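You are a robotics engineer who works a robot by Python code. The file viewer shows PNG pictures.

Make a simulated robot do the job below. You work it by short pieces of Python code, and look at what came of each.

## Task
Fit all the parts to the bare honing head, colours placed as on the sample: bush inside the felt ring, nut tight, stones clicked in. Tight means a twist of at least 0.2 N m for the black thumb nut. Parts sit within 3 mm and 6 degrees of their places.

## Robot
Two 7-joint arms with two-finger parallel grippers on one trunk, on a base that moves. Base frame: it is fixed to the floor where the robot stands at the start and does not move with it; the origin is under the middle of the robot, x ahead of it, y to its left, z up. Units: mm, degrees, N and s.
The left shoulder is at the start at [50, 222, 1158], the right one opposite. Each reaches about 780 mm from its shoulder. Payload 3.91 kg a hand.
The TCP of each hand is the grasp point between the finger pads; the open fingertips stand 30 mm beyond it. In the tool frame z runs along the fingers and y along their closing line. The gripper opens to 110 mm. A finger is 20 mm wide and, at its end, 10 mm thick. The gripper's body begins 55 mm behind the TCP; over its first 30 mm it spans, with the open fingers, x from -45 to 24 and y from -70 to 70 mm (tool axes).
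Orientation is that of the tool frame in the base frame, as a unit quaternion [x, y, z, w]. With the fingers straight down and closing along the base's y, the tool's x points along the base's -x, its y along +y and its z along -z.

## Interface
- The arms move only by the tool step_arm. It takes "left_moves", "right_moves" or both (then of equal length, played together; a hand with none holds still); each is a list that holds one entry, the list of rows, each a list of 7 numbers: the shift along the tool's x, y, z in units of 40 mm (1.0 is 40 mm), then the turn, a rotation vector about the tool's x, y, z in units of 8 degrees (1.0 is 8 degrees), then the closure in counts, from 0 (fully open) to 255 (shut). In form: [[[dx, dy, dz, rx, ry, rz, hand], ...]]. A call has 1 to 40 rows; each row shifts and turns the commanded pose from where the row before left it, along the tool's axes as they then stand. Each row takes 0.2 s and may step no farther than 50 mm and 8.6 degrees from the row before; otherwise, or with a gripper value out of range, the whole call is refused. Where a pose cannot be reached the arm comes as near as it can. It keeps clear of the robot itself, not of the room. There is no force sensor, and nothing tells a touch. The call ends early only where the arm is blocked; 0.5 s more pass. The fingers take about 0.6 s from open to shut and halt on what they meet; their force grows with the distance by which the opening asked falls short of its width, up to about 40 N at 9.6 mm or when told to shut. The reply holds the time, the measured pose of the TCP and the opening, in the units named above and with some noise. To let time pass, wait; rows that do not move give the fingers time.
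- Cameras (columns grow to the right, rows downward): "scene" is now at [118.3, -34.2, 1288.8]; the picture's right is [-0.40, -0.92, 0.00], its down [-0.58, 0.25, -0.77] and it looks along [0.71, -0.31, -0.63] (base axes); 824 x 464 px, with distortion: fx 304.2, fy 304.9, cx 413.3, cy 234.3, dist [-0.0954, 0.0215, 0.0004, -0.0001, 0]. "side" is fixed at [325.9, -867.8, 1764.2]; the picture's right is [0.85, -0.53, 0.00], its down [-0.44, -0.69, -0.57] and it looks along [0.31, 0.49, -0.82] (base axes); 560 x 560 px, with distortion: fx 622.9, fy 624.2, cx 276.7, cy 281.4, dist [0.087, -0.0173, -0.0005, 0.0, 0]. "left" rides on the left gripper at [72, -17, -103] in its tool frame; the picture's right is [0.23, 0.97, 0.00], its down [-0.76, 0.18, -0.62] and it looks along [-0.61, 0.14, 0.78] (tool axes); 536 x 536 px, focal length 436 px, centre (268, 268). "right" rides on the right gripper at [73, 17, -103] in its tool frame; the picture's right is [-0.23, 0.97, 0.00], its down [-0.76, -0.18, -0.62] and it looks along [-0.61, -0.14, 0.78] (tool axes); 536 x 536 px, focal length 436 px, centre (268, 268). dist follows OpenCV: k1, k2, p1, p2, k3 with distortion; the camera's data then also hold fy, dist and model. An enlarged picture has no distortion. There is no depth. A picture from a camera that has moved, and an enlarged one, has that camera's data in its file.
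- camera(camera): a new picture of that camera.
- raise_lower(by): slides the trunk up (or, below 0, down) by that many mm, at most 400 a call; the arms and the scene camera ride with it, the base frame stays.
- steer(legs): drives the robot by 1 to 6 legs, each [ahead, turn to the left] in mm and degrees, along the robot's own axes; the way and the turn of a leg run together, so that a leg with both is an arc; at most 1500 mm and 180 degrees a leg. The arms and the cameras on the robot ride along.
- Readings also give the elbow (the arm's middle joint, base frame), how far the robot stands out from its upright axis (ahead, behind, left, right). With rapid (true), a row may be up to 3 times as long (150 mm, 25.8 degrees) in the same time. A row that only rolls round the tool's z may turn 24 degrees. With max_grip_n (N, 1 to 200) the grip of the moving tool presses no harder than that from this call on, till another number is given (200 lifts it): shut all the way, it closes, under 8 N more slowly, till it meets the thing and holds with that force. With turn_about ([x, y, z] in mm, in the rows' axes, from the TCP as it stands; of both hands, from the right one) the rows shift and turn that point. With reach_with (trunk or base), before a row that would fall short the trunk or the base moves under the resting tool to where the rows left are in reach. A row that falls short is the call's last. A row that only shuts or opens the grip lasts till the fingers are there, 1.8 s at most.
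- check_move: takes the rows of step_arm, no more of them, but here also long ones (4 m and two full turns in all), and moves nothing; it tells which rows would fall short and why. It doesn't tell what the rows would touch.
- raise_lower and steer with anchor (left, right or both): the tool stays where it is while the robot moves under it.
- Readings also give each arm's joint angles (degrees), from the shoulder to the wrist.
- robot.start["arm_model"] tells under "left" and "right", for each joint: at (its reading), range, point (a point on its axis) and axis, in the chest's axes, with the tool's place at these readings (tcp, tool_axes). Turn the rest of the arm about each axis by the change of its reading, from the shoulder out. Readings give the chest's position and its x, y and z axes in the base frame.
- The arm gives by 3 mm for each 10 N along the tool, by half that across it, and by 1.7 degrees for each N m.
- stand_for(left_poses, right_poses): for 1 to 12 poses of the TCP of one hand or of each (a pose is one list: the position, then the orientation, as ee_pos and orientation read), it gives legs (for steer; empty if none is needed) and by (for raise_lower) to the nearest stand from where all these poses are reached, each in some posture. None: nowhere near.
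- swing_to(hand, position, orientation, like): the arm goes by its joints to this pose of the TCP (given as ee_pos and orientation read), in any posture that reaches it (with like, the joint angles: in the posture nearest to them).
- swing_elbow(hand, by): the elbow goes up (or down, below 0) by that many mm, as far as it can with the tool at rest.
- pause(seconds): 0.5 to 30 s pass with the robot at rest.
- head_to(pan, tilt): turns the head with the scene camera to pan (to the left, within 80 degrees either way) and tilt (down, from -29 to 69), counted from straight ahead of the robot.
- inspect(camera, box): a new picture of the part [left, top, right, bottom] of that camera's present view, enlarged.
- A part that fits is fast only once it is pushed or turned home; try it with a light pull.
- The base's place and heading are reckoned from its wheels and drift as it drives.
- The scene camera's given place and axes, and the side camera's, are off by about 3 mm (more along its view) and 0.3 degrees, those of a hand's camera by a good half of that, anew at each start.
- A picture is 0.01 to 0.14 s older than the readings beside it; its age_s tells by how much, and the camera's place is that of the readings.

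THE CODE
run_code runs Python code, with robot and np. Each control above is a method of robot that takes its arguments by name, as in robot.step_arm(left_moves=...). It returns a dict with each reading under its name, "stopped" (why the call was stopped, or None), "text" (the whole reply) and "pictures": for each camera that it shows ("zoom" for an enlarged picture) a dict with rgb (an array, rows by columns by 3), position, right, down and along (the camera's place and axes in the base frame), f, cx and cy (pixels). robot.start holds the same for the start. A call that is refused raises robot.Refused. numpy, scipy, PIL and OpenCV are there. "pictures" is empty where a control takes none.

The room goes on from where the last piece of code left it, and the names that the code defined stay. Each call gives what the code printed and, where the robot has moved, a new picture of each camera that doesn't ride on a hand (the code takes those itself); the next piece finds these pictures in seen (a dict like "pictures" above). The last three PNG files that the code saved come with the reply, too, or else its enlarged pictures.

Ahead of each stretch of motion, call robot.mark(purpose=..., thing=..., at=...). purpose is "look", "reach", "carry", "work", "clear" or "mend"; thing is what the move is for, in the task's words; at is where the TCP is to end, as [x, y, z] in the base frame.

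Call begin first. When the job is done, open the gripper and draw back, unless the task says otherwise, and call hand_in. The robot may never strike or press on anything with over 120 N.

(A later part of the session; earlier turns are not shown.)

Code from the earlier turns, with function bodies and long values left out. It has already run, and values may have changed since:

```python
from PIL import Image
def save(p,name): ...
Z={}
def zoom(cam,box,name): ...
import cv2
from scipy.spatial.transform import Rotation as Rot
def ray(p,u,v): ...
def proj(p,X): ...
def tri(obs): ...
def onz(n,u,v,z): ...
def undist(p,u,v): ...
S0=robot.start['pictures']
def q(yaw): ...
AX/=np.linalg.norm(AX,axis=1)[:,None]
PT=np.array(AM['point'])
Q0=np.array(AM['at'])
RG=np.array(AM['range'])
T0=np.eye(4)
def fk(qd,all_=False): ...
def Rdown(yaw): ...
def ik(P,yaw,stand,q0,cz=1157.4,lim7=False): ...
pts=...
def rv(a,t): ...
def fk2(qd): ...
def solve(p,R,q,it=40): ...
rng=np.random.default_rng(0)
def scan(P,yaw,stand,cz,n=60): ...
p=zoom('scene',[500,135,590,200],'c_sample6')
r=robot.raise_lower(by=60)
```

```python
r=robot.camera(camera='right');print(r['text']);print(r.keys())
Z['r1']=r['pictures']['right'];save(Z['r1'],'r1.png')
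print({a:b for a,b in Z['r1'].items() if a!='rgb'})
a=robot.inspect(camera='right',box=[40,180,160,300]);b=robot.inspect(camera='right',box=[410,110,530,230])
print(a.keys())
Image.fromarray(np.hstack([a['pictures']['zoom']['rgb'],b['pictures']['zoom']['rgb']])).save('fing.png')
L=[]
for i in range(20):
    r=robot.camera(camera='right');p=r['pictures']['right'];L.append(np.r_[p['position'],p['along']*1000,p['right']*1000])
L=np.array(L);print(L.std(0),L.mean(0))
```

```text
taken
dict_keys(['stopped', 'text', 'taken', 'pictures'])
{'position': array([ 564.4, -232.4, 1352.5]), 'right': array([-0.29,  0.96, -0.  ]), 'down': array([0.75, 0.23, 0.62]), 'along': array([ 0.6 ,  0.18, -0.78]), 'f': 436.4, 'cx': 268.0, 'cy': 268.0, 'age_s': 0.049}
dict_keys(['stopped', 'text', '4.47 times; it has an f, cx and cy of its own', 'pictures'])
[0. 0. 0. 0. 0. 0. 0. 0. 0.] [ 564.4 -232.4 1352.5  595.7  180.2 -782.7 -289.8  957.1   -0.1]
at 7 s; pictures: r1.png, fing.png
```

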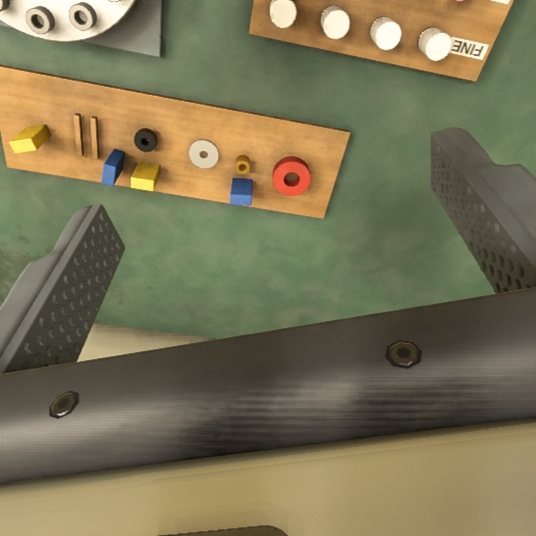

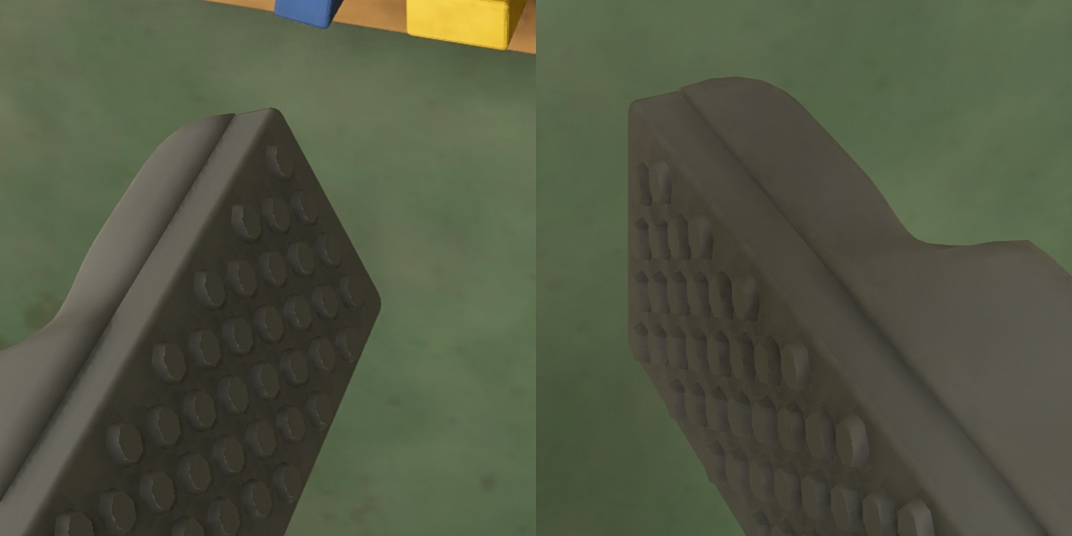

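```python
Z['fA']=a['pictures']['zoom'];Z['fB']=b['pictures']['zoom']
# nominal mount
def camR(p): return np.array([p['right'],p['down'],p['along']]).T
def orth(M): return Rot.from_matrix(M).as_matrix()
for p,pos,qq in [(S0['right'],robot.start['right_ee_pos'],robot.start['right_orientation']),(Z['r1'],[635.5,-209.7,1250.0],[-0.258,0.966,0,0])]:
    Rt=Rot.from_quat(qq).as_matrix()
    print(Rt.T@(p['position']-np.array(pos)));print((Rt.T@camR(p)).T.round(4).tolist())
```

```text
[  72.13   15.85 -104.73]
[[-0.2246, 0.9745, -0.0011], [-0.7632, -0.1765, -0.6216], [-0.606, -0.1387, 0.7833]]
[  72.95   15.77 -102.5 ]
[[-0.226, 0.9741, 0.0001], [-0.7625, -0.1768, -0.6223], [-0.6062, -0.1408, 0.7827]]
at 7 s; pictures: none, as the robot has not moved
```

```python
L=[];ims=[]
for i in range(6):
    r=robot.pause(seconds=0.5)
    p=robot.inspect(camera='right',box=[190,110,320,240])['pictures']['zoom'];ims.append(p)
    Rt=Rot.from_quat(r['right_orientation']).as_matrix()
    print(r['t'],r['right_ee_pos'],r['right_orientation'],r['right_width'],r['chest position'],p['position'],(p['along']*1000).round(1),(p['right']*1000).round(1),Rt.T@(p['position']-np.array(r['right_ee_pos'])),r['right_joint angles'])
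g=[cv2.cvtColor(p['rgb'],cv2.COLOR_RGB2GRAY).astype(np.float32) for p in ims]
for x in g[1:]:print(cv2.phaseCorrelate(g[0],x))
print(p['f'])
```

```text
7.8 [636.4, -209.1, 1250.5] [-0.258, 0.966, 0.0, 0.0] 110.2 [181.2, -107.7, 1219.0] [ 564.2 -231.2 1352.6] [ 597.   181.7 -781.4] [-290.2  957.     0.8] [  73.6    16.84 -102.1 ] [-5.3, 129.1, 26.3, 107.7, -47.3, 93.2, -149.8]
8.3 [636.4, -209.1, 1250.5] [-0.258, 0.966, 0.0, 0.0] 110.2 [181.2, -107.7, 1219.0] [ 564.2 -231.2 1352.7] [ 597.   181.5 -781.4] [-290.1  957.     0.7] [  73.6    16.84 -102.2 ] [-5.2, 129.2, 26.3, 107.7, -47.3, 93.2, -149.8]
8.9 [636.4, -209.2, 1250.5] [-0.258, 0.966, 0.0, 0.0] 110.2 [181.2, -107.7, 1219.0] [ 564.2 -231.2 1352.7] [ 597.   181.5 -781.5] [-290.1  957.     0.6] [  73.55   16.93 -102.2 ] [-5.3, 129.2, 26.3, 107.7, -47.3, 93.2, -149.8]
9.4 [636.4, -209.2, 1250.5] [-0.258, 0.966, 0.0, 0.0] 110.2 [181.2, -107.7, 1219.0] [ 564.2 -231.2 1352.7] [ 596.9  181.5 -781.5] [-290.1  957.     0.7] [  73.55   16.93 -102.2 ] [-5.3, 129.2, 26.3, 107.7, -47.3, 93.2, -149.8]
9.9 [636.4, -209.2, 1250.5] [-0.258, 0.966, 0.0, 0.0] 110.2 [181.2, -107.7, 1219.0] [ 564.2 -231.2 1352.7] [ 596.9  181.5 -781.5] [-290.1  957.     0.7] [  73.55   16.93 -102.2 ] [-5.3, 129.2, 26.3, 107.7, -47.3, 93.2, -149.8]
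10.4 [636.4, -209.2, 1250.5] [-0.258, 0.966, 0.0, 0.0] 110.2 [181.2, -107.7, 1219.0] [ 564.2 -231.2 1352.7] [ 596.9  181.5 -781.5] [-290.1  957.     0.7] [  73.55   16.93 -102.2 ] [-5.3, 129.2, 26.3, 107.7, -47.3, 93.2, -149.8]
((0.18516226869661523, -0.013861542515201108), 0.9629592554330498)
((0.2898892460027582, 0.15634765233562575), 0.9576460450830446)
((0.20584964705722086, 0.17260043575316786), 0.9519544407042619)
((0.17477954588201783, 0.11454055441834043), 0.9523456669246219)
((0.1951699210024458, 0.13077883810569801), 0.957162984369223)
1799.3
at 10 s; pictures: scene, side, 059_zoom.png, 061_zoom.png, 063_zoom.png
```

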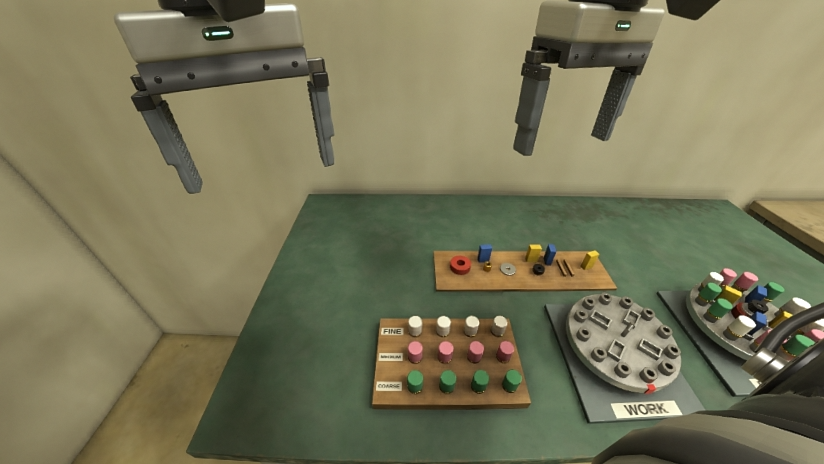

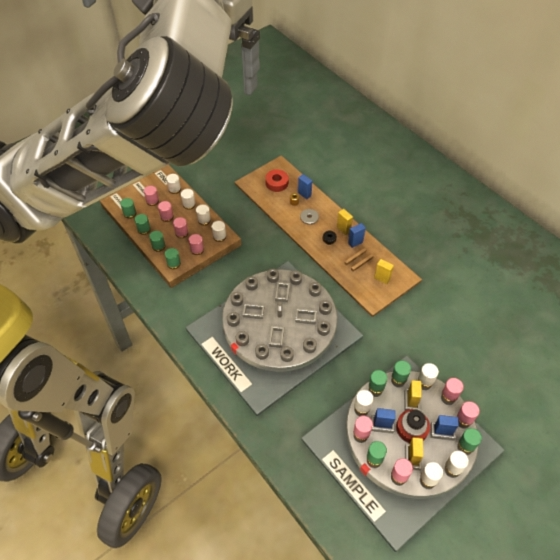

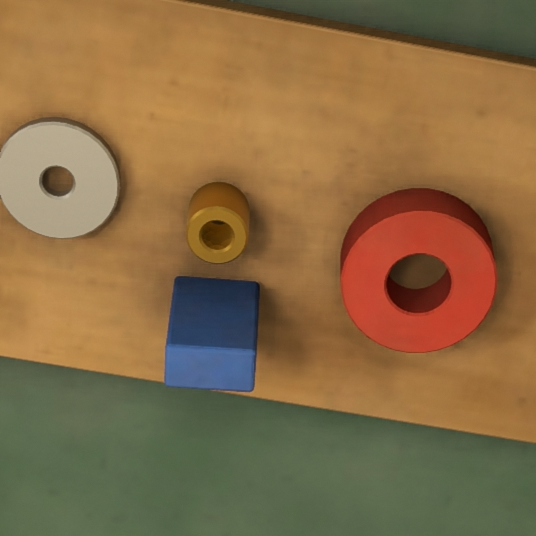

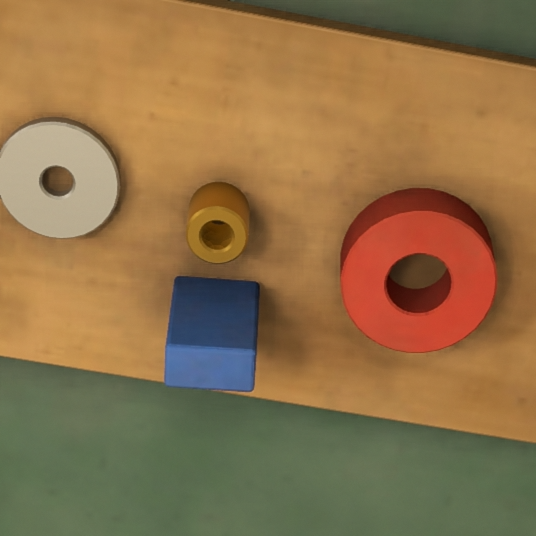

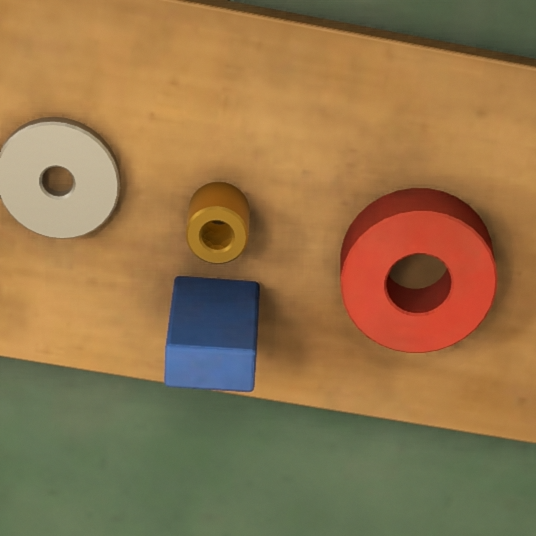

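```python
open('lib.py','w').write('''
import numpy as np, cv2
from PIL import Image, ImageDraw
from scipy.optimize import least_squares
from scipy.spatial.transform import Rotation as Rot, Slerp
from scipy.ndimage import map_coordinates, gaussian_filter
def Rdown(yaw): return Rot.from_euler('z',yaw,degrees=True)*Rot.from_quat([0,1,0,0])
def cnt(w): return float(np.clip(round(255*(1-w/110.)),0,255))
def path_rows(p0,R0,w0,wps,v=34.,vend=None,blend=25.,acc=14.,rot=7.5,wfrac=(0,0.8)):
    """wps: list of (pos, Rot or None); smooth rows with rounded corners."""
    P=[np.array(p0,float)]+[np.array(w[0],float) for w in wps]
    Rs=[R0]
    for w in wps: Rs.append(w[1] if w[1] is not None else Rs[-1])
    W=[w0]
    for w in wps: W.append(w[2] if len(w)>2 and w[2] is not None else W[-1])
    n=len(P)-1; L=[max(np.linalg.norm(P[i+1]-P[i]),1e-6) for i in range(n)]
    us=np.linspace(0,n,400*n+1)
    def lin(u):
        i=min(int(u),n-1);return P[i]+(P[i+1]-P[i])*(u-i)
    pts=[]
    for u in us:
        k=int(round(u));x=lin(u)
        if 0<k<n:
            b=min(blend,0.5*L[k-1],0.5*L[k]);a=b/L[k-1];c=b/L[k]
            if k-a<u<k+c:
                t=0.5*(u-(k-a))/a if u<k else 0.5+0.5*(u-k)/c
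                x=(1-t)**2*lin(k-a)+2*t*(1-t)*P[k]+t*t*lin(k+c)
        pts.append(x)
    pts=np.array(pts);sl=Slerp(np.arange(n+1),Rot.concatenate(Rs));RR=sl(us)
    ds=np.linalg.norm(np.diff(pts,axis=0),axis=1);da=np.degrees((RR[:-1].inv()*RR[1:]).magnitude())
    ds=np.maximum(np.maximum(ds,da*v/rot),1e-9);s=np.r_[0,np.cumsum(ds)];S=s[-1]
    ae=acc if vend is None else vend
    vel=np.minimum(v,np.minimum(np.sqrt(2*acc*(s[:-1]+ds/2)),np.sqrt(2*ae*np.maximum(S-s[:-1]-ds/2,1e-9))))
    t=np.r_[0,np.cumsum(ds/vel)];N=max(1,int(np.ceil(t[-1])))
    uu=np.interp(np.arange(1,N+1)/N*t[-1],t,us);uu[-1]=n
    rows=[];pp=P[0];Rp=R0
    for u in uu:
        x=np.array([np.interp(u,us,pts[:,j]) for j in range(3)]);R=sl([u])[0]
        d=Rp.inv().apply(x-pp)/40;a=np.degrees((Rp.inv()*R).as_rotvec())/8
        i=min(int(u),n-1);f=np.clip((u-i-wfrac[0])/(wfrac[1]-wfrac[0]),0,1);w=W[i]+(W[i+1]-W[i])*f
        if W[i]==0 or W[i+1]==0: w=W[i+1]
        rows.append([*map(float,d),*map(float,a),cnt(w)]);pp=x;Rp=R
    return rows,P[-1],Rs[-1],W[-1]
def proj(p,X):
    X=np.asarray(X,float); d=X-p['position']; z=d@p['along']
    return np.stack([p['cx']+p['f']*(d@p['right'])/z,p['cy']+p.get('fy',p['f'])*(d@p['down'])/z],-1)
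def rays(p,uv):
    uv=np.atleast_2d(uv)
    return p['along']+np.outer((uv[:,0]-p['cx'])/p['f'],p['right'])+np.outer((uv[:,1]-p['cy'])/p.get('fy',p['f']),p['down'])
def backz(p,uv,z):
    d=rays(p,uv);return p['position']+d*((z-p['position'][2])/d[:,2])[:,None]
def circ(c,r,th): return np.array(c)+r*np.stack([np.cos(th),np.sin(th),0*th],-1)
def edges(p,c,r,win,n=120,th=None,sig=1.0,pol=0,minG=1.5):
    """edge points near the projected circle; win in mm; pol>0: brighter outward"""
    if th is None: th=np.linspace(0,2*np.pi,n,endpoint=False)
    key='_g%g'%sig
    if key not in p: p[key]=gaussian_filter(p['rgb'].astype(np.float32),(sig,sig,0))
    im=p[key];H,W=im.shape[:2]
    a=proj(p,circ(c,r-win,th));b=proj(p,circ(c,r+win,th))
    m=int(max(9,np.linalg.norm(a-b,axis=1).max()*2))+1;t=np.linspace(0,1,m)
    uv=a[:,None]+(b-a)[:,None]*t[None,:,None]
    pr=np.stack([map_coordinates(im[...,k],[uv[...,1]-.5,uv[...,0]-.5],order=1,mode='nearest') for k in range(3)],-1)
    st=np.linalg.norm(a-b,axis=1)/(m-1)
    g=(pr[:,2:]-pr[:,:-2])/(2*st[:,None,None])
    G=np.linalg.norm(g,axis=-1) if pol==0 else pol*g.sum(-1)/1.73
    out=[]
    for i in range(len(th)):
        k=int(np.argmax(G[i]))
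        if k==0 or k==G.shape[1]-1 or G[i,k]<minG: continue
        y0,y1,y2=G[i,k-1:k+2];dk=0.5*(y0-y2)/(y0-2*y1+y2-1e-9)
        x=a[i]+(b[i]-a[i])*(k+1+dk)/(m-1)
        if 2<x[0]<W-2 and 2<x[1]<H-2: out.append(x)
    return np.array(out).reshape(-1,2)
def fitc(p,c,r,win=1.5,fixr=False,th=None,pol=0,its=3,sig=1.0,minG=1.5,wend=0.35):
    c=np.array(c,float)
    for w in np.geomspace(win,min(wend,win),its):
        e=edges(p,c,r,w,th=th,pol=pol,sig=sig,minG=minG)
        if len(e)<12: return None
        X=backz(p,e,c[2])[:,:2]
        f=lambda x: np.linalg.norm(X-x[:2],axis=1)-(r if fixr else x[2])
        s=least_squares(f,[c[0],c[1],r],loss='cauchy',f_scale=max(w/5,0.05))
        c[:2]=s.x[:2]
        if not fixr: r=s.x[2]
    res=f(s.x);ok=np.abs(res)<max(0.12,2.5*np.median(np.abs(res)))
    return dict(c=c,r=r,e=e[ok],rms=float(np.sqrt(np.mean(res[ok]**2))),n=int(ok.sum()))
def draw(p,circles=(),pts=(),lines=()):
    im=np.ascontiguousarray(p['rgb']).copy()
    for c,r in circles:
        uv=proj(p,circ(c,r,np.linspace(0,2*np.pi,48,endpoint=False)))-.5
        for u in uv: cv2.circle(im,(int(u[0]*16),int(u[1]*16)),12,(0,255,255),-1,cv2.LINE_AA,4)
    for e in pts:
        for u in np.array(e)-.5: cv2.circle(im,(int(u[0]*16),int(u[1]*16)),10,(255,0,255),-1,cv2.LINE_AA,4)
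    for l in lines:
        uv=proj(p,np.array(l))-.5
        cv2.polylines(im,[(uv*16).astype(np.int32)],False,(0,255,255),1,cv2.LINE_AA,4)
    return im
def sheet(ims,name,cols=3):
    h=max(i.shape[0] for i in ims);w=max(i.shape[1] for i in ims);rows=(len(ims)+cols-1)//cols
    S=np.zeros((rows*h,min(cols,len(ims))*w,3),np.uint8)
    for k,i in enumerate(ims): S[k//cols*h:k//cols*h+i.shape[0],k%cols*w:k%cols*w+i.shape[1]]=i
    Image.fromarray(S).save(name)
''')
exec(open('lib.py').read())
MP0=np.array([73.,17.,-103.])
_al=np.array([-0.606,-0.141,0.783]);_al/=np.linalg.norm(_al);_ri=np.cross(_al,[0,0,1.]);_ri/=np.linalg.norm(_ri)
if _ri[1]<0:_ri=-_ri
MR0=np.array([_ri,np.cross(_al,_ri),_al]).T;print(MR0.T.round(4).tolist())
def tcam(p,MP=None,MR=None):
    MP=MP0 if MP is None else MP;MR=MR0 if MR is None else MR
    q=dict(p);q['position']=MP;q['right'],q['down'],q['along']=MR.T;return q
for n,uv,y in [('fA',(274,107),-55.1),('fA',(381,303),-55.1),('fB',(93,101),55.1),('fB',(93,355),55.1)]:
    q_=tcam(Z[n]);d=rays(q_,uv)[0];print(n,q_['position']+d*(y-q_['position'][1])/d[1])
pz=ims[-1]
for nm,uv,z in [('bush',(217,234),875.6),('ring',(418,281),875.6),('washer',(58,180),863)]:
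    print(nm,backz(pz,uv,z))
CUR=dict(p=np.array([636.0,-209.4,1250.2]),R=Rdown(29.9),w=110.)
rows,*_=path_rows(CUR['p'],CUR['R'],110,[([765,-195,1010],Rdown(6),80),([794,-191,925],Rdown(6),34),([794,-191,891],None,34)])
print(len(rows));print(robot.check_move(right_moves=[rows])['text'])
```

```text
[[-0.2266, 0.974, 0.0], [-0.7626, -0.1774, -0.6221], [-0.6059, -0.141, 0.7829]]
fA [ 12.66 -55.1   26.45]
fA [ -6.34 -55.1   26.68]
fB [10.67 55.1  31.  ]
fB [-9.88 55.1  31.04]
bush [[ 790.96 -193.41  875.6 ]]
ring [[ 788.29 -133.57  875.6 ]]
washer [[ 793.97 -240.52  863.  ]]
14
right hand would fall short: row 14 (row 14: joint 1, 2 at its end (1 is at the shoulder); short by 9.0 mm and 0.0 degrees; another posture of the arm reaches the last pose; with reach_with the robot looks for a place from which the rows are in reach)
at 10 s; pictures: scene, side
```

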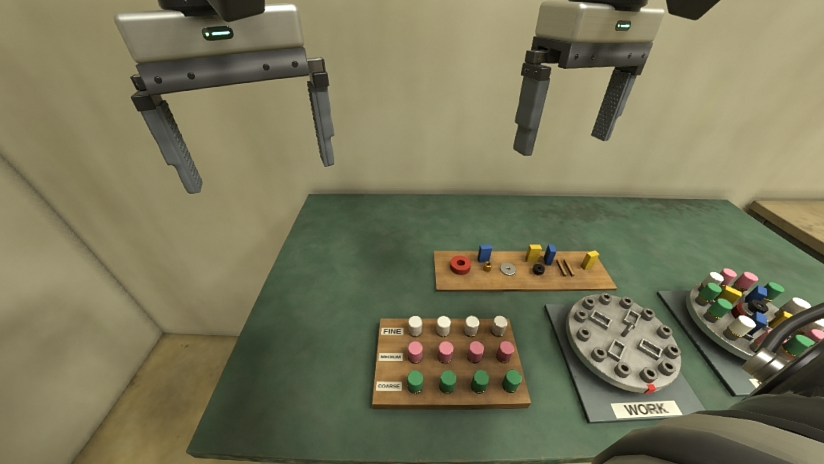

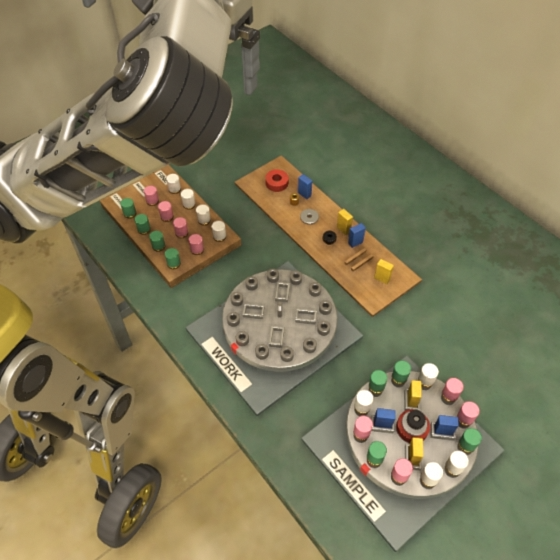

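```python
ST=(181.4,-107.8,29.9);CZ=1219.
P1=[755,-200,1010]
o=scan(P1,6,ST,CZ,n=120)
o.sort(key=lambda x:x[2][2])
for m,q_,e in o: print(round(m),q_.round(0),e.round(0))
qs=np.array([-5.3,129.2,26.3,107.7,-47.3,93.2,-149.8])
Rb=Rot.from_euler('z',ST[2],degrees=True)
best=max([x for x in o if x[1][4]<0],key=lambda x:x[0])[1];print(best)
for t in np.linspace(0,1,9):
    p_,R_,J,P=fk2(qs+(best-qs)*t);print((Rb.apply(p_)+[ST[0],ST[1],CZ]).round(0),Rb.apply(R_[:,2]).round(2),(Rb.apply(P[3])+[ST[0],ST[1],CZ]).round(0))
```

```text
2 [ 64. -21.  59.  95. 114. 111. 141.] [ 310. -134. -116.]
2 [ 64. -21.  59.  95. 114. 111. 141.] [ 311. -133. -114.]
5 [  47.   54.  -32.   95. -113.  110. -133.] [ 194. -458. -112.]
5 [  48.   55.  -34.   95. -113.  110. -132.] [ 194. -460. -109.]
6 [  49.   56.  -36.   95. -111.  109. -132.] [ 193. -463. -104.]
7 [  49.   56.  -36.   95. -111.  108. -132.] [ 193. -463. -103.]
16 [  62.   63.  -56.   95. -102.   99. -129.] [ 189. -479.  -61.]
22 [  75.   65.  -74.   95.  -96.   93. -128.] [ 188. -485.  -31.]
30 [  93.   66.  -97.   95.  -89.   85. -127.] [ 190. -486.    4.]
31 [  96.   66. -102.   95.  -88.   84. -128.] [ 190. -485.   12.]
35 [ 104.   65. -112.   95.  -85.   80. -128.] [ 192. -483.   28.]
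28 [ 109.   64. -119.   95.  -82.   78. -128.] [ 193. -481.   40.]
9 [ -57.  122.   40.   95.  -73.   69. -130.] [ 200. -467.   81.]
1 [109. -22. 119.  95.  73.  68. 139.] [ 321. -129.   82.]
2 [ 126.   56. -145.   95.  -71.   66. -131.] [ 202. -462.   91.]
3 [112. -20. 123.  95.  70.  65. 140.] [ 319. -136.   96.]
14 [ -52.  126.   31.   95.  -69.   64. -132.] [ 205. -457.  100.]
16 [ -48.  131.   23.   95.  -62.   59. -134.] [ 211. -443.  120.]
4 [125.  -8. 143.  95.  47.  49. 151.] [ 302. -194.  158.]
[ 104.28   64.6  -112.36   94.58  -84.62   80.17 -127.77]
[ 635. -212. 1251.] [ 0. -0. -1.] [ 479. -453. 1411.]
[ 664. -274. 1235.] [ 0.02  0.11 -0.99] [ 459. -497. 1377.]
[ 683. -318. 1198.] [ 0.02  0.21 -0.98] [ 451. -526. 1332.]
[ 697. -332. 1148.] [-0.02  0.29 -0.96] [ 458. -539. 1285.]
[ 707. -318. 1097.] [-0.06  0.34 -0.94] [ 477. -537. 1245.]
[ 716. -285. 1054.] [-0.11  0.34 -0.93] [ 506. -520. 1217.]
[ 724. -246. 1025.] [-0.14  0.28 -0.95] [ 538. -494. 1208.]
[ 735. -214. 1009.] [-0.1   0.16 -0.98] [ 567. -463. 1218.]
[ 755. -200. 1010.] [ 0. -0. -1.] [ 588. -431. 1247.]
at 10 s; pictures: none, as the robot has not moved
```

```python
STOPS=[]
def newstop(r,name):
    s=dict(name=name,r={k:v for k,v in r.items() if k!='pictures'},cmd=(CUR['p'].copy(),CUR['R']),pics={})
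    s['full']=robot.camera(camera='right')['pictures']['right'];STOPS.append(s)
    print(name,'t',r['t'],r['right_ee_pos'],r['right_orientation'],'w',r['right_width'],'q',r['right_joint angles'],'chest',r['chest position'],'stopped',r['stopped'])
    print('   read-cmd',np.array(r['right_ee_pos'])-CUR['p'],np.degrees((Rot.from_quat(r['right_orientation'])*CUR['R'].inv()).as_rotvec()))
    return s
robot.mark(purpose='reach',thing='bush',at=[791,-193,891])
r=robot.swing_to(hand='right',position=P1,orientation=Rdown(6).as_quat().tolist(),like=[92,66,-96,95,-89,85,-127])
CUR=dict(p=np.array(P1,float),R=Rdown(6),w=110.)
s=newstop(r,'a1');save(s['full'],'full.png')
```

```text
a1 t 14.4 [756.3, -198.6, 1009.6] [-0.054, 0.999, 0.001, -0.002] w 110.2 q [92.2, 66.1, -96.2, 94.6, -89.2, 85.7, -127.8] chest [181.3, -107.7, 1219.3] stopped None
   read-cmd [ 1.3  1.4 -0.4] [0.1  0.23 0.19]
at 14 s; pictures: scene, side, full.png
```

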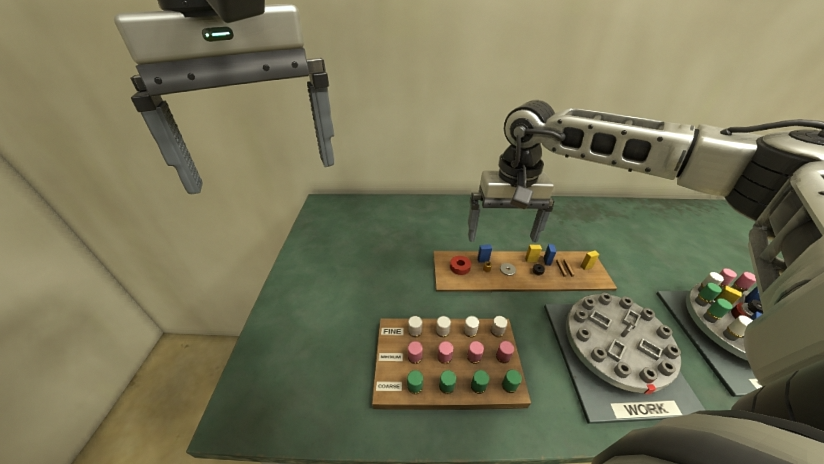

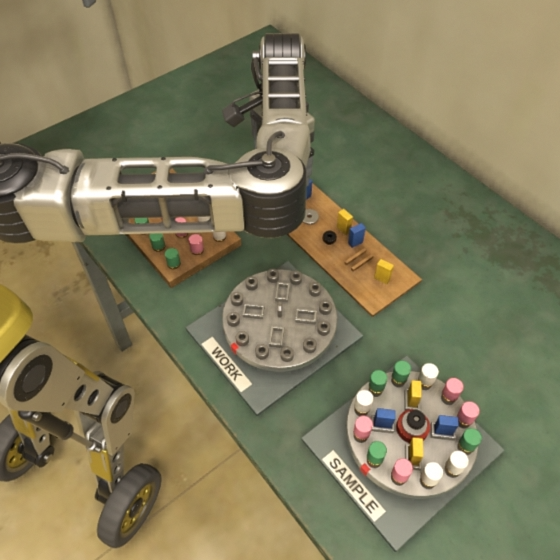

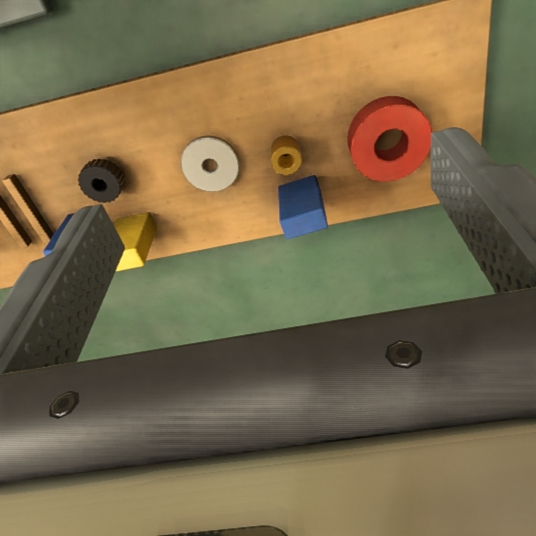

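```python
def snap(s,name,X,size,cam='right'):
    """zoom on point X (mm), field 'size' mm"""
    f=s['full'];uv=proj(f,X);d=(np.array(X)-f['position'])@f['along'];h=max(45,size/2*f['f']/d)
    h=min(h,268);u=np.clip(uv[0],h,536-h);v=np.clip(uv[1],h,536-h)
    p=robot.inspect(camera=cam,box=[int(round(u-h)),int(round(v-h)),int(round(u-h))+int(2*h),int(round(v-h))+int(2*h)])['pictures']['zoom']
    s['pics'][name]=p;return p
f=s['full']
G={'bush':(backz(f,(286,160),875.6)[0],8.4,4.5),'ring':(backz(f,(390,143),875.6)[0],21.5,9),'washer':(backz(f,(210,165),863)[0],17.5,4.7),'nut':(backz(f,(100,184),873)[0],13,4.2)}
ims_=[]
for k,(c,ro,ri) in G.items():
    p=snap(s,k,c,2*ro+14)
    a=fitc(p,c,ro);b=fitc(p,c,ri,win=1.0)
    print(k,c,[(x['c'].round(2),round(x['r'],2),round(x['rms'],3),x['n']) for x in(a,b) if x])
    ims_.append(draw(p,pts=[x['e'] for x in (a,b) if x]))
sheet(ims_,'fit.png',2)
```

```text
bush [ 789.54 -193.37  875.6 ] [(array([ 790.1 , -193.19,  875.6 ]), np.float64(8.78), 0.045, 71), (array([ 790.07, -193.23,  875.6 ]), np.float64(4.65), 0.05, 79)]
ring [ 786.6  -133.85  875.6 ] [(array([ 788.  , -133.06,  875.6 ]), np.float64(22.64), 0.095, 100), (array([ 788.12, -132.95,  875.6 ]), np.float64(9.47), 0.019, 110)]
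washer [ 792.76 -240.3   863.  ] [(array([ 793.15, -240.25,  863.  ]), np.float64(17.73), 0.08, 96), (array([ 793.11, -240.27,  863.  ]), np.float64(4.71), 0.059, 84)]
nut [ 792.25 -307.33  873.  ] [(array([ 792.65, -307.78,  873.  ]), np.float64(12.63), 0.162, 101), (array([ 792.6 , -307.76,  873.  ]), np.float64(4.31), 0.07, 96)]
at 14 s; pictures: fit.png
```

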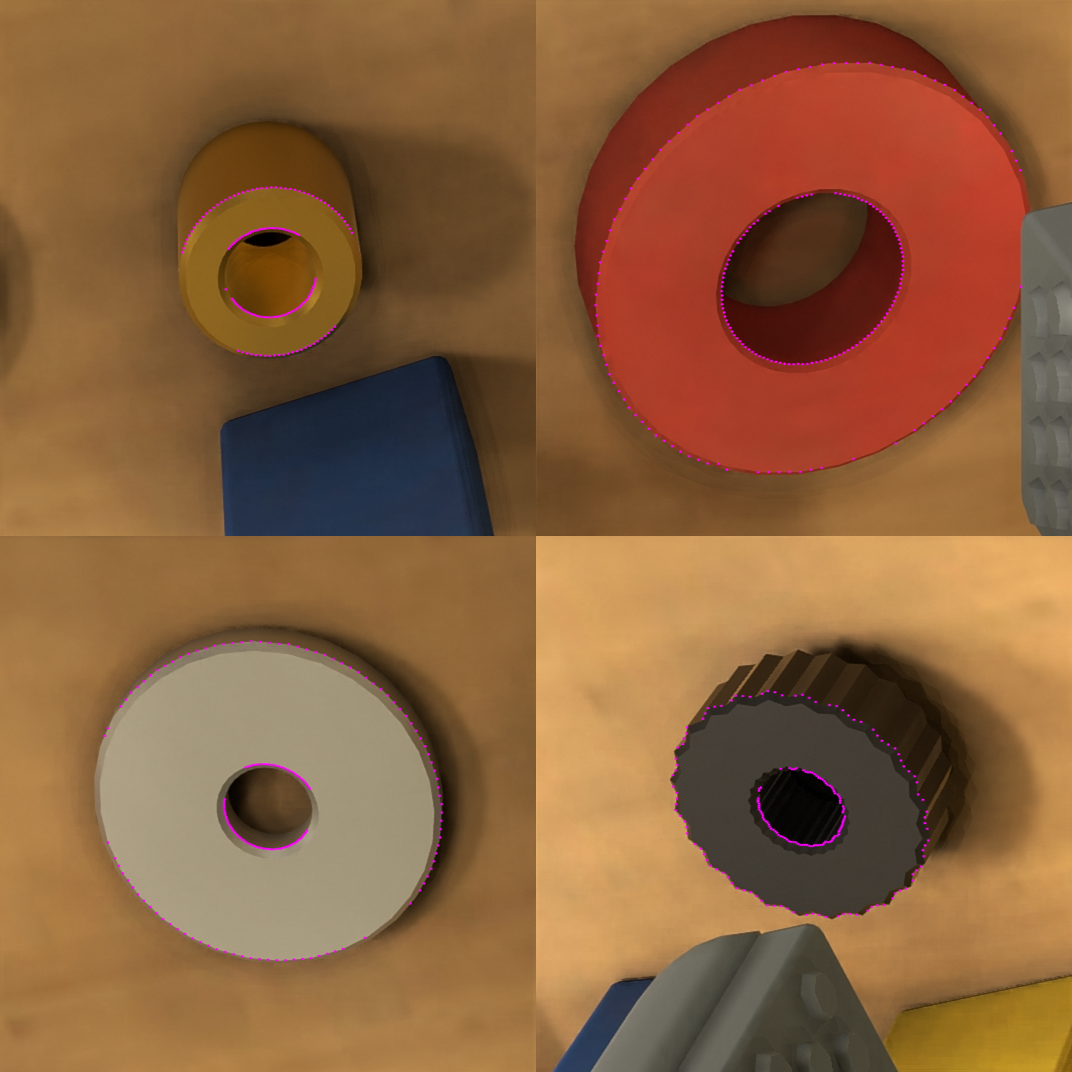

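```python
def go(wps,name=None,extra=None,grip=None,**kw):
    rows,p,R,w=path_rows(CUR['p'],CUR['R'],CUR['w'],wps,**kw)
    if extra: rows=rows+extra
    ck=robot.check_move(right_moves=[rows])['text']
    if 'short' in ck: print('CHECK:',ck);raise RuntimeError('would fall short')
    args=dict(right_moves=[rows])
    if grip: args['max_grip_n']=grip
    r=robot.step_arm(**args);CUR.update(p=p,R=R,w=w)
    global LAST;LAST=r
    if r['stopped']: print('STOPPED',r['stopped'])
    return newstop(r,name) if name else r
s=go([([789,-194,945],None,40),([789.5,-194,926],None,32)],'a2',wfrac=(0,1))
save(s['full'],'full.png')
```

```text
a2 t 16.3 [789.4, -193.8, 925.1] [-0.053, 0.999, 0.0, -0.002] w 32.5 q [82.1, 59.0, -98.1, 81.0, -91.6, 74.8, -133.7] chest [181.2, -107.7, 1219.4] stopped None
   read-cmd [-0.1  0.2 -0.9] [-0.01  0.23  0.07]
at 16 s; pictures: scene, side, full.png
```

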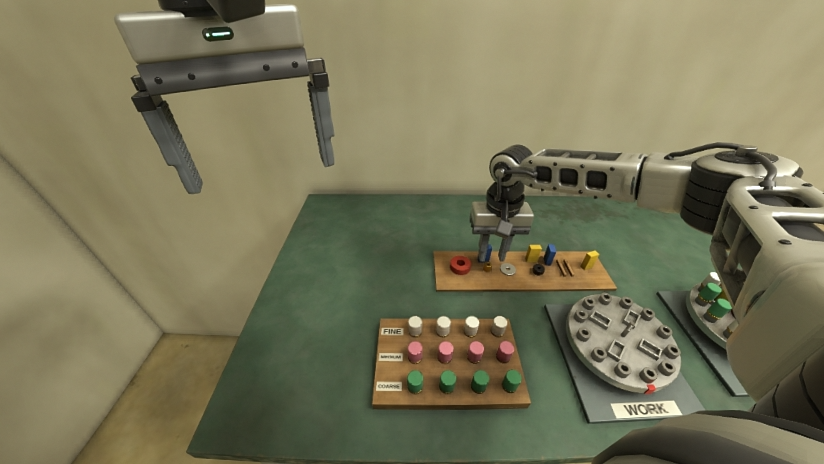

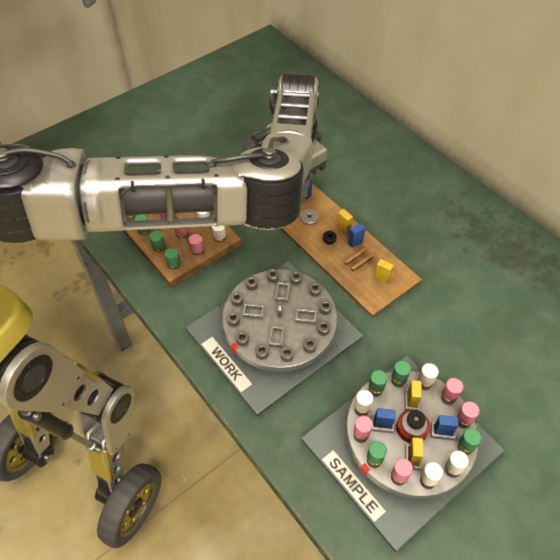

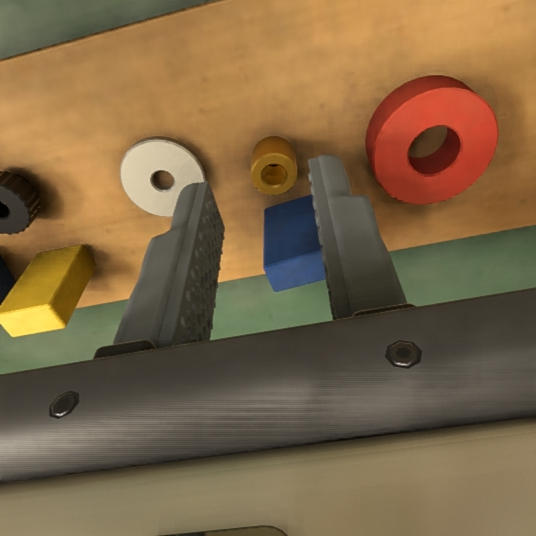

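```python
G={'bush':([790.1,-193.2,875.6],8.78,4.65),'ring':([788,-133,875.6],22.64,9.47),'washer':([793.1,-240.3,863],17.73,4.71)}
ims_=[]
for k,(c,ro,ri) in G.items():
    p=snap(s,k,c,2*ro+14)
    a=fitc(p,c,ro,win=2.5,its=4);b=fitc(p,a['c'],ri,win=0.7)
    print(k,c,[(x['c'].round(2),round(x['r'],2),round(x['rms'],3),x['n']) for x in(a,b) if x])
    ims_.append(draw(p,pts=[x['e'] for x in (a,b) if x]))
pa=robot.inspect(camera='right',box=[160,165,250,255])['pictures']['zoom'];pb=robot.inspect(camera='right',box=[280,140,370,230])['pictures']['zoom']
Z['fA2']=pa;Z['fB2']=pb
sheet(ims_,'fit.png',3);sheet([pa['rgb'],pb['rgb']],'fing.png')
```

```text
bush [790.1, -193.2, 875.6] [(array([ 790.65, -192.35,  875.6 ]), np.float64(8.92), 0.022, 88), (array([ 790.66, -192.36,  875.6 ]), np.float64(4.45), 0.018, 108)]
ring [788, -133, 875.6] [(array([ 788.21, -132.5 ,  875.6 ]), np.float64(22.57), 0.045, 85), (array([ 788.24, -132.48,  875.6 ]), np.float64(9.41), 0.024, 102)]
washer [793.1, -240.3, 863] [(array([ 793.76, -239.3 ,  863.  ]), np.float64(17.74), 0.05, 84), (array([ 793.68, -239.3 ,  863.  ]), np.float64(4.68), 0.063, 87)]
at 16 s; pictures: fit.png, fing.png
```

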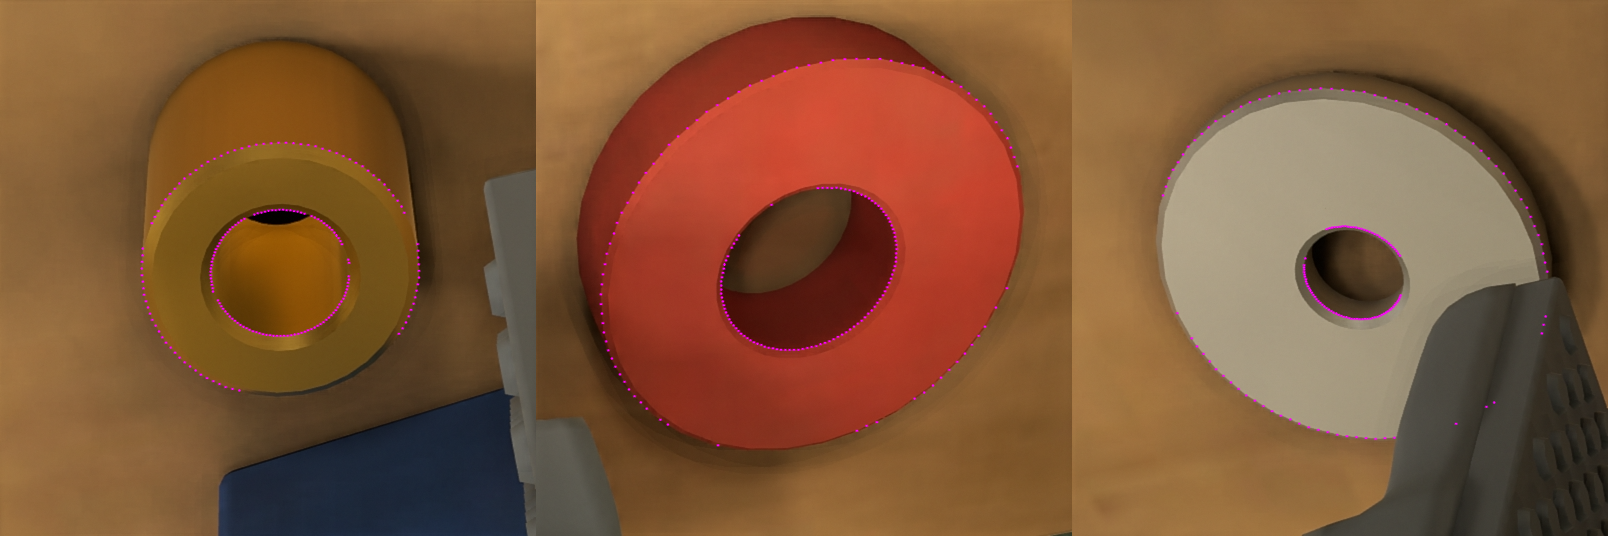

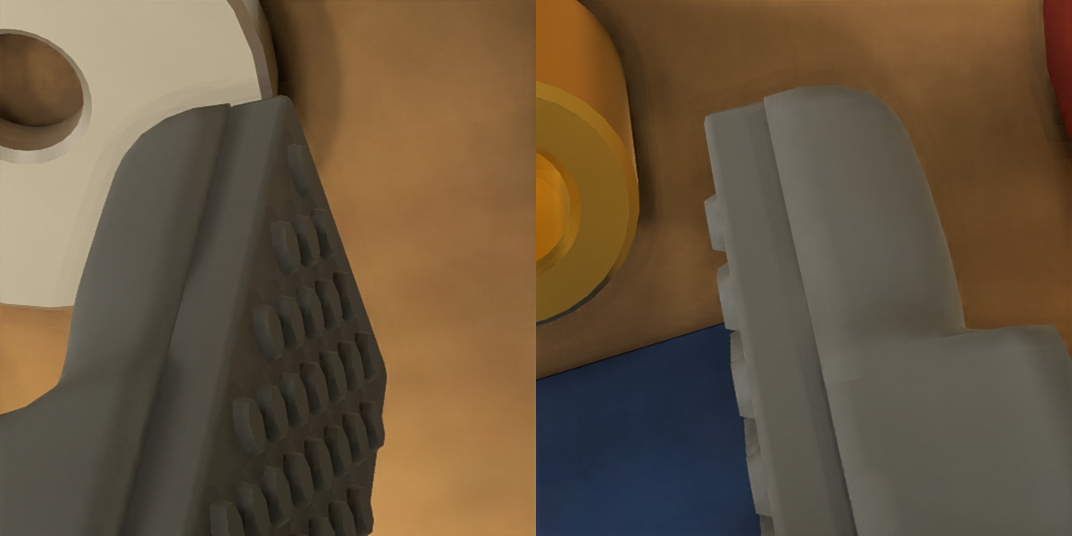

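```python
open('lib2.py','w').write('''
def norm_uv(p,e):
    e=np.atleast_2d(e);return np.c_[(e[:,0]-p['cx'])/p['f'],(e[:,1]-p['cy'])/p['f'],np.ones(len(e))]
def camR(p): return Rot.from_matrix(np.array([p['right'],p['down'],p['along']]).T).as_matrix()
def addobs(s,name,p,fit,sig=0.04):
    e=fit['e'];e=e[np.linspace(0,len(e)-1,min(len(e),24)).astype(int)]
    s.setdefault('obs',{})[name]=(norm_uv(p,e),sig)
    if name not in LM: LM[name]=np.r_[fit['c'],fit['r']]
def stop_cam(s):
    return s['tp']+s['tR']@CAL['MP'], s['tR']@CAL['MR']
def withpose(p,s):
    q=dict(p);C,R=stop_cam(s);q['position']=C;q['right'],q['down'],q['along']=R.T;return q
def init_stop(s):
    f=s['full'];R1=Rot.from_matrix(camR(f)@MR0.T);R2=Rot.from_quat(s['r']['right_orientation'])
    R=Rot.concatenate([R1,R2]).mean().as_matrix()
    s['tR']=R;s['tp']=0.5*(f['position']-R@CAL['MN']+np.array(s['r']['right_ee_pos']))
def BA(stops,verbose=True,fixcal=False,fixlm=()):
    for s in stops:
        if 'tp' not in s: init_stop(s)
    names=sorted({k for s in stops for k in s.get('obs',{})}-set(fixlm));idx={k:i for i,k in enumerate(names)}
    ns=len(stops);nl=len(names)
    c0=np.r_[CAL['MP']-MP0,np.degrees(Rot.from_matrix(MR0.T@CAL['MR']).as_rotvec()),CAL['MN']-MP0,CAL['fg'],CAL['cb']]
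    nc=len(c0)
    x0=np.r_[c0,np.zeros(6*ns),np.concatenate([LM[k] for k in names]) if names else []]
    rd=[(np.array(s['r']['right_ee_pos']),Rot.from_quat(s['r']['right_orientation']).as_matrix(),camR(s['full'])) for s in stops]
    def lg(M): return np.degrees(np.array([M[2,1]-M[1,2],M[0,2]-M[2,0],M[1,0]-M[0,1]])/2)
    def calib(x): return MP0+x[:3],MR0@Rot.from_rotvec(np.radians(x[3:6])).as_matrix(),MP0+x[6:9]
    def pose(x,i):
        d=x[nc+6*i:nc+6*i+6];return stops[i]['tp']+d[:3],Rot.from_rotvec(np.radians(d[3:])).as_matrix()@stops[i]['tR']
    def blk(x,i):
        MP,MR,MN=calib(x);out=[]
        if i<0:
            out+=[x[:3]/1.8,x[3:6]/0.2,x[6:9]/0.3,(x[9:12]-[0.9,10,29.8])/[0.4,0.5,0.3],x[12:15]/1.0,x[15:18]/0.3]
            if fixcal: out.append((x[:nc]-c0)*1e3)
            for n,sx,sy,w in FING:
                X=MR.T@(np.array([sx*x[10],sy*(w/2+x[9]),x[11]])-MP);out.append((X[:2]-n[:2]*X[2])/0.2)
            for e,r0,sg,z0 in HELD:
                pass
            for k in names:
                if k in LMP:
                    v,sg=LMP[k];out.append((x[nc+6*ns+4*idx[k]:][:4]-v)/sg)
            for fn in EXTRA: out.append(fn(lambda k: x[nc+6*ns+4*idx[k]:][:4] if k in idx else None,MP,MR))
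            return np.concatenate(out)
        s=stops[i];p,R=pose(x,i);ep,eR,cR=rd[i]
        out+=[(p-ep)/0.55,lg(R@eR.T)/0.1,(p+R@MN-s['full']['position'])/0.55,lg(R@MR0@cR.T)/0.08]
        if s.get('cmd') is not None and not s.get('contact'):
            out+=[(p-s['cmd'][0]-x[12:15])/0.8,(lg(R@s['cmd'][1].as_matrix().T)-x[15:18])/0.2]
        C=p+R@MP;Rc=R@MR
        for k,(n,sg) in s.get('obs',{}).items():
            l=x[nc+6*ns+4*idx[k]:][:4] if k in idx else LM[k]
            d=n@Rc.T;t=(l[2]-C[2])/d[:,2];X=C[:2]+d[:,:2]*t[:,None]
            out.append((np.linalg.norm(X-l[:2],axis=1)-l[3])/(sg*max(1,t.mean()/180)*np.sqrt(len(n)/4)))
        return np.concatenate(out)
    x=x0.copy()
    for it in range(5):
        H=np.zeros((len(x),len(x)));g=np.zeros(len(x));cost=0;st=[]
        for i in range(-1,ns):
            r0=blk(x,i)
            if i<0: cols=list(range(nc))+list(range(nc+6*ns,len(x)))
            else: cols=list(range(nc))+list(range(nc+6*i,nc+6*i+6))+[nc+6*ns+4*idx[k]+j for k in stops[i].get('obs',{}) if k in idx for j in range(4)]
            J=np.zeros((len(r0),len(cols)))
            for a,c in enumerate(cols):
                y=x.copy();y[c]+=1e-4;J[:,a]=(blk(y,i)-r0)/1e-4
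            w=1/(1+(r0/3)**2) if it>0 else np.ones(len(r0))
            H[np.ix_(cols,cols)]+=J.T@(J*w[:,None]);g[cols]+=J.T@(r0*w);cost+=r0@r0;st.append(round(float(r0@r0),1))
        H+=1e-6*np.eye(len(x));dx=-np.linalg.solve(H,g);x+=dx
        if np.abs(dx).max()<3e-3 and it>0: break
    sd=np.sqrt(np.diag(np.linalg.inv(H)))
    ps=[pose(x,i) for i in range(ns)]
    CAL['MP'],CAL['MR'],CAL['MN']=calib(x);CAL['fg']=x[9:12];CAL['cb']=x[12:18]
    for s,(p,R) in zip(stops,ps): s['tp']=p;s['tR']=R
    for k in names: LM[k]=x[nc+6*ns+4*idx[k]:][:4].copy()
    if verbose:
        print('chi2',st);print('cal',x[:nc]);print(' sd',sd[:nc])
        for i,s in enumerate(stops):
            if s.get('cmd') is not None: print(' ',s['name'],s['tp'],'-cmd',s['tp']-s['cmd'][0],lg(s['tR']@s['cmd'][1].as_matrix().T))
        for k in names: print(' ',k,LM[k],sd[nc+6*ns+4*idx[k]:][:4])
def intool(s,X): return s['tR'].T@(np.array(X[:3])-s['tp'])
''')
exec(open('lib2.py').read())
CAL=dict(MP=MP0.copy(),MR=MR0.copy(),MN=MP0.copy(),fg=np.array([0.9,10,29.8]),cb=np.zeros(6))
LM={};LMP={};EXTRA=[];HELD=[]
FING=[(norm_uv(Z[n],uv)[0],sx,sy,w) for n,uv,sx,sy,w in [('fA',(274,107),1,-1,110.2),('fA',(381,303),-1,-1,110.2),('fB',(93,101),1,1,110.2),('fB',(93,355),-1,1,110.2),('fA2',(288,97),1,-1,32.5),('fA2',(386,377),-1,-1,32.5),('fB2',(169,118),1,1,32.5)]]
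s0=dict(name='a0',r=dict(right_ee_pos=[636.0,-209.4,1250.2],right_orientation=[-0.258,0.966,0,0]),cmd=None,full=ims[-1],pics={'bush':ims[-1],'ring':ims[-1],'washer':ims[-1]})
STOPS.insert(0,s0)
G={'bush':([790.5,-193.2,875.6],8.9,4.5),'ring':([788,-133,875.6],22.6,9.45),'washer':([793.5,-240,863],17.73,4.7),'nut':([792.6,-307.8,873],12.63,4.3)}
for s_ in STOPS:
    for k,p in s_['pics'].items():
        c,ro,ri=G[k]
        a=fitc(p,c,ro,win=2.0,its=4)
        if a is None: continue
        a=fitc(p,a['c'],ro,win=0.4,its=2);b=fitc(p,a['c'],ri,win=0.35,its=2)
        print(s_['name'],k,[(x['c'].round(2),round(x['r'],2),round(x['rms'],3),x['n']) for x in(a,b) if x])
        addobs(s_,k,p,a,0.06)
        if b and k!='bush': addobs(s_,k+'_i',p,b,0.06)
LMP['nut']=(np.array([792,-307,873,13]),np.array([50,50,2,5]));LMP['nut_i']=LMP['nut']
BA(STOPS)
print(intool(STOPS[-1],LM['bush']))
```

```text
a0 bush [(array([ 791.16, -193.45,  875.6 ]), np.float64(8.72), 0.081, 86), (array([ 791.21, -193.42,  875.6 ]), np.float64(4.58), 0.079, 83)]
a0 ring [(array([ 788.9 , -133.19,  875.6 ]), np.float64(22.61), 0.087, 97), (array([ 788.95, -133.12,  875.6 ]), np.float64(9.58), 0.074, 105)]
a0 washer [(array([ 794.28, -240.58,  863.  ]), np.float64(17.74), 0.058, 76), (array([ 794.28, -240.59,  863.  ]), np.float64(4.66), 0.047, 81)]
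a1 bush [(array([ 790.1 , -193.24,  875.6 ]), np.float64(8.79), 0.049, 74), (array([ 790.31, -193.22,  875.6 ]), np.float64(4.45), 0.034, 108)]
a1 ring [(array([ 788.09, -132.96,  875.6 ]), np.float64(22.73), 0.042, 87), (array([ 788.11, -132.95,  875.6 ]), np.float64(9.47), 0.02, 113)]
a1 washer [(array([ 793.16, -240.23,  863.  ]), np.float64(17.73), 0.077, 95), (array([ 793.13, -240.23,  863.  ]), np.float64(4.71), 0.052, 80)]
a1 nut [(array([ 792.76, -307.9 ,  873.  ]), np.float64(12.62), 0.115, 67), (array([ 792.63, -307.75,  873.  ]), np.float64(4.29), 0.071, 99)]
a2 bush [(array([ 790.65, -192.35,  875.6 ]), np.float64(8.92), 0.021, 89), (array([ 790.66, -192.36,  875.6 ]), np.float64(4.45), 0.018, 109)]
a2 ring [(array([ 788.22, -132.5 ,  875.6 ]), np.float64(22.57), 0.044, 87), (array([ 788.24, -132.48,  875.6 ]), np.float64(9.41), 0.024, 102)]
a2 washer [(array([ 793.75, -239.31,  863.  ]), np.float64(17.74), 0.05, 86), (array([ 793.7 , -239.28,  863.  ]), np.float64(4.67), 0.063, 88)]
chi2 [13.8, 14.9, 26.7, 20.7]
cal [-0.83  0.63 -0.01 -0.1   0.19 -0.07  0.16 -0.18 -0.09  0.77  9.83 29.8   0.22  0.28 -0.25  0.05  0.1   0.1 ]
 sd [0.35 0.27 0.56 0.09 0.09 0.09 0.25 0.25 0.25 0.16 0.09 0.3  0.54 0.55 0.54 0.13 0.13 0.13]
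  a1 [ 755.74 -199.05 1009.84] -cmd [ 0.74  0.95 -0.16] [0.13 0.19 0.16]
  a2 [ 789.35 -194.18  925.5 ] -cmd [-0.15 -0.18 -0.5 ] [0.01 0.05 0.08]
  bush [ 791.26 -190.78  876.61    8.8 ] [0.69 0.34 1.29 0.06]
  nut [ 794.83 -305.28  873.     12.63] [1.04 1.08 2.   0.12]
  nut_i [ 794.7  -305.19  872.98    4.28] [1.04 1.08 2.   0.06]
  ring [ 790.57 -130.04  873.02   22.99] [0.62 0.42 1.1  0.1 ]
  ring_i [ 790.98 -129.78  872.24    9.62] [0.66 0.45 1.19 0.05]
  washer [ 795.44 -237.98  861.94   17.8 ] [0.54 0.39 0.94 0.06]
  washer_i [ 795.56 -238.03  861.63    4.71] [0.55 0.39 0.95 0.03]
[-2.31  3.17 48.9 ]
at 16 s; pictures: none, as the robot has not moved
```

```python
def cmd_for(s,P): return CUR['p']+(np.array(P,float)-s['tp'])
SHUT=[[0,0,0,0,0,0,255.]]
s=STOPS[-1]
t=cmd_for(s,[791.4,-190.8,892.0])
s=go([(t+[0,0,14],None,None),(t,None,None)],'a3',extra=SHUT,grip=25,blend=8,v=20,acc=8)
CUR['w']=0
save(s['full'],'full.png')
ims_=[]
G={'bush':(LM['bush'][:3],8.9,4.45),'ring':(LM['ring'][:3],22.9,9.6),'washer':(LM['washer'][:3],17.8,4.7)}
for k,(c,ro,ri) in G.items():
    p=snap(s,k,c,2*ro+14);ims_.append(p['rgb'])
sheet(ims_,'fit.png')
```

```text
a3 t 18.5 [791.4, -191.7, 893.4] [-0.053, 0.999, 0.0, -0.002] w 16.5 q [78.3, 56.4, -98.6, 77.2, -92.3, 70.8, -134.5] chest [181.2, -107.7, 1219.4] stopped None
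   read-cmd [-0.15 -1.08  0.9 ] [-0.01  0.23  0.07]
at 19 s; pictures: scene, side, full.png, fit.png
```

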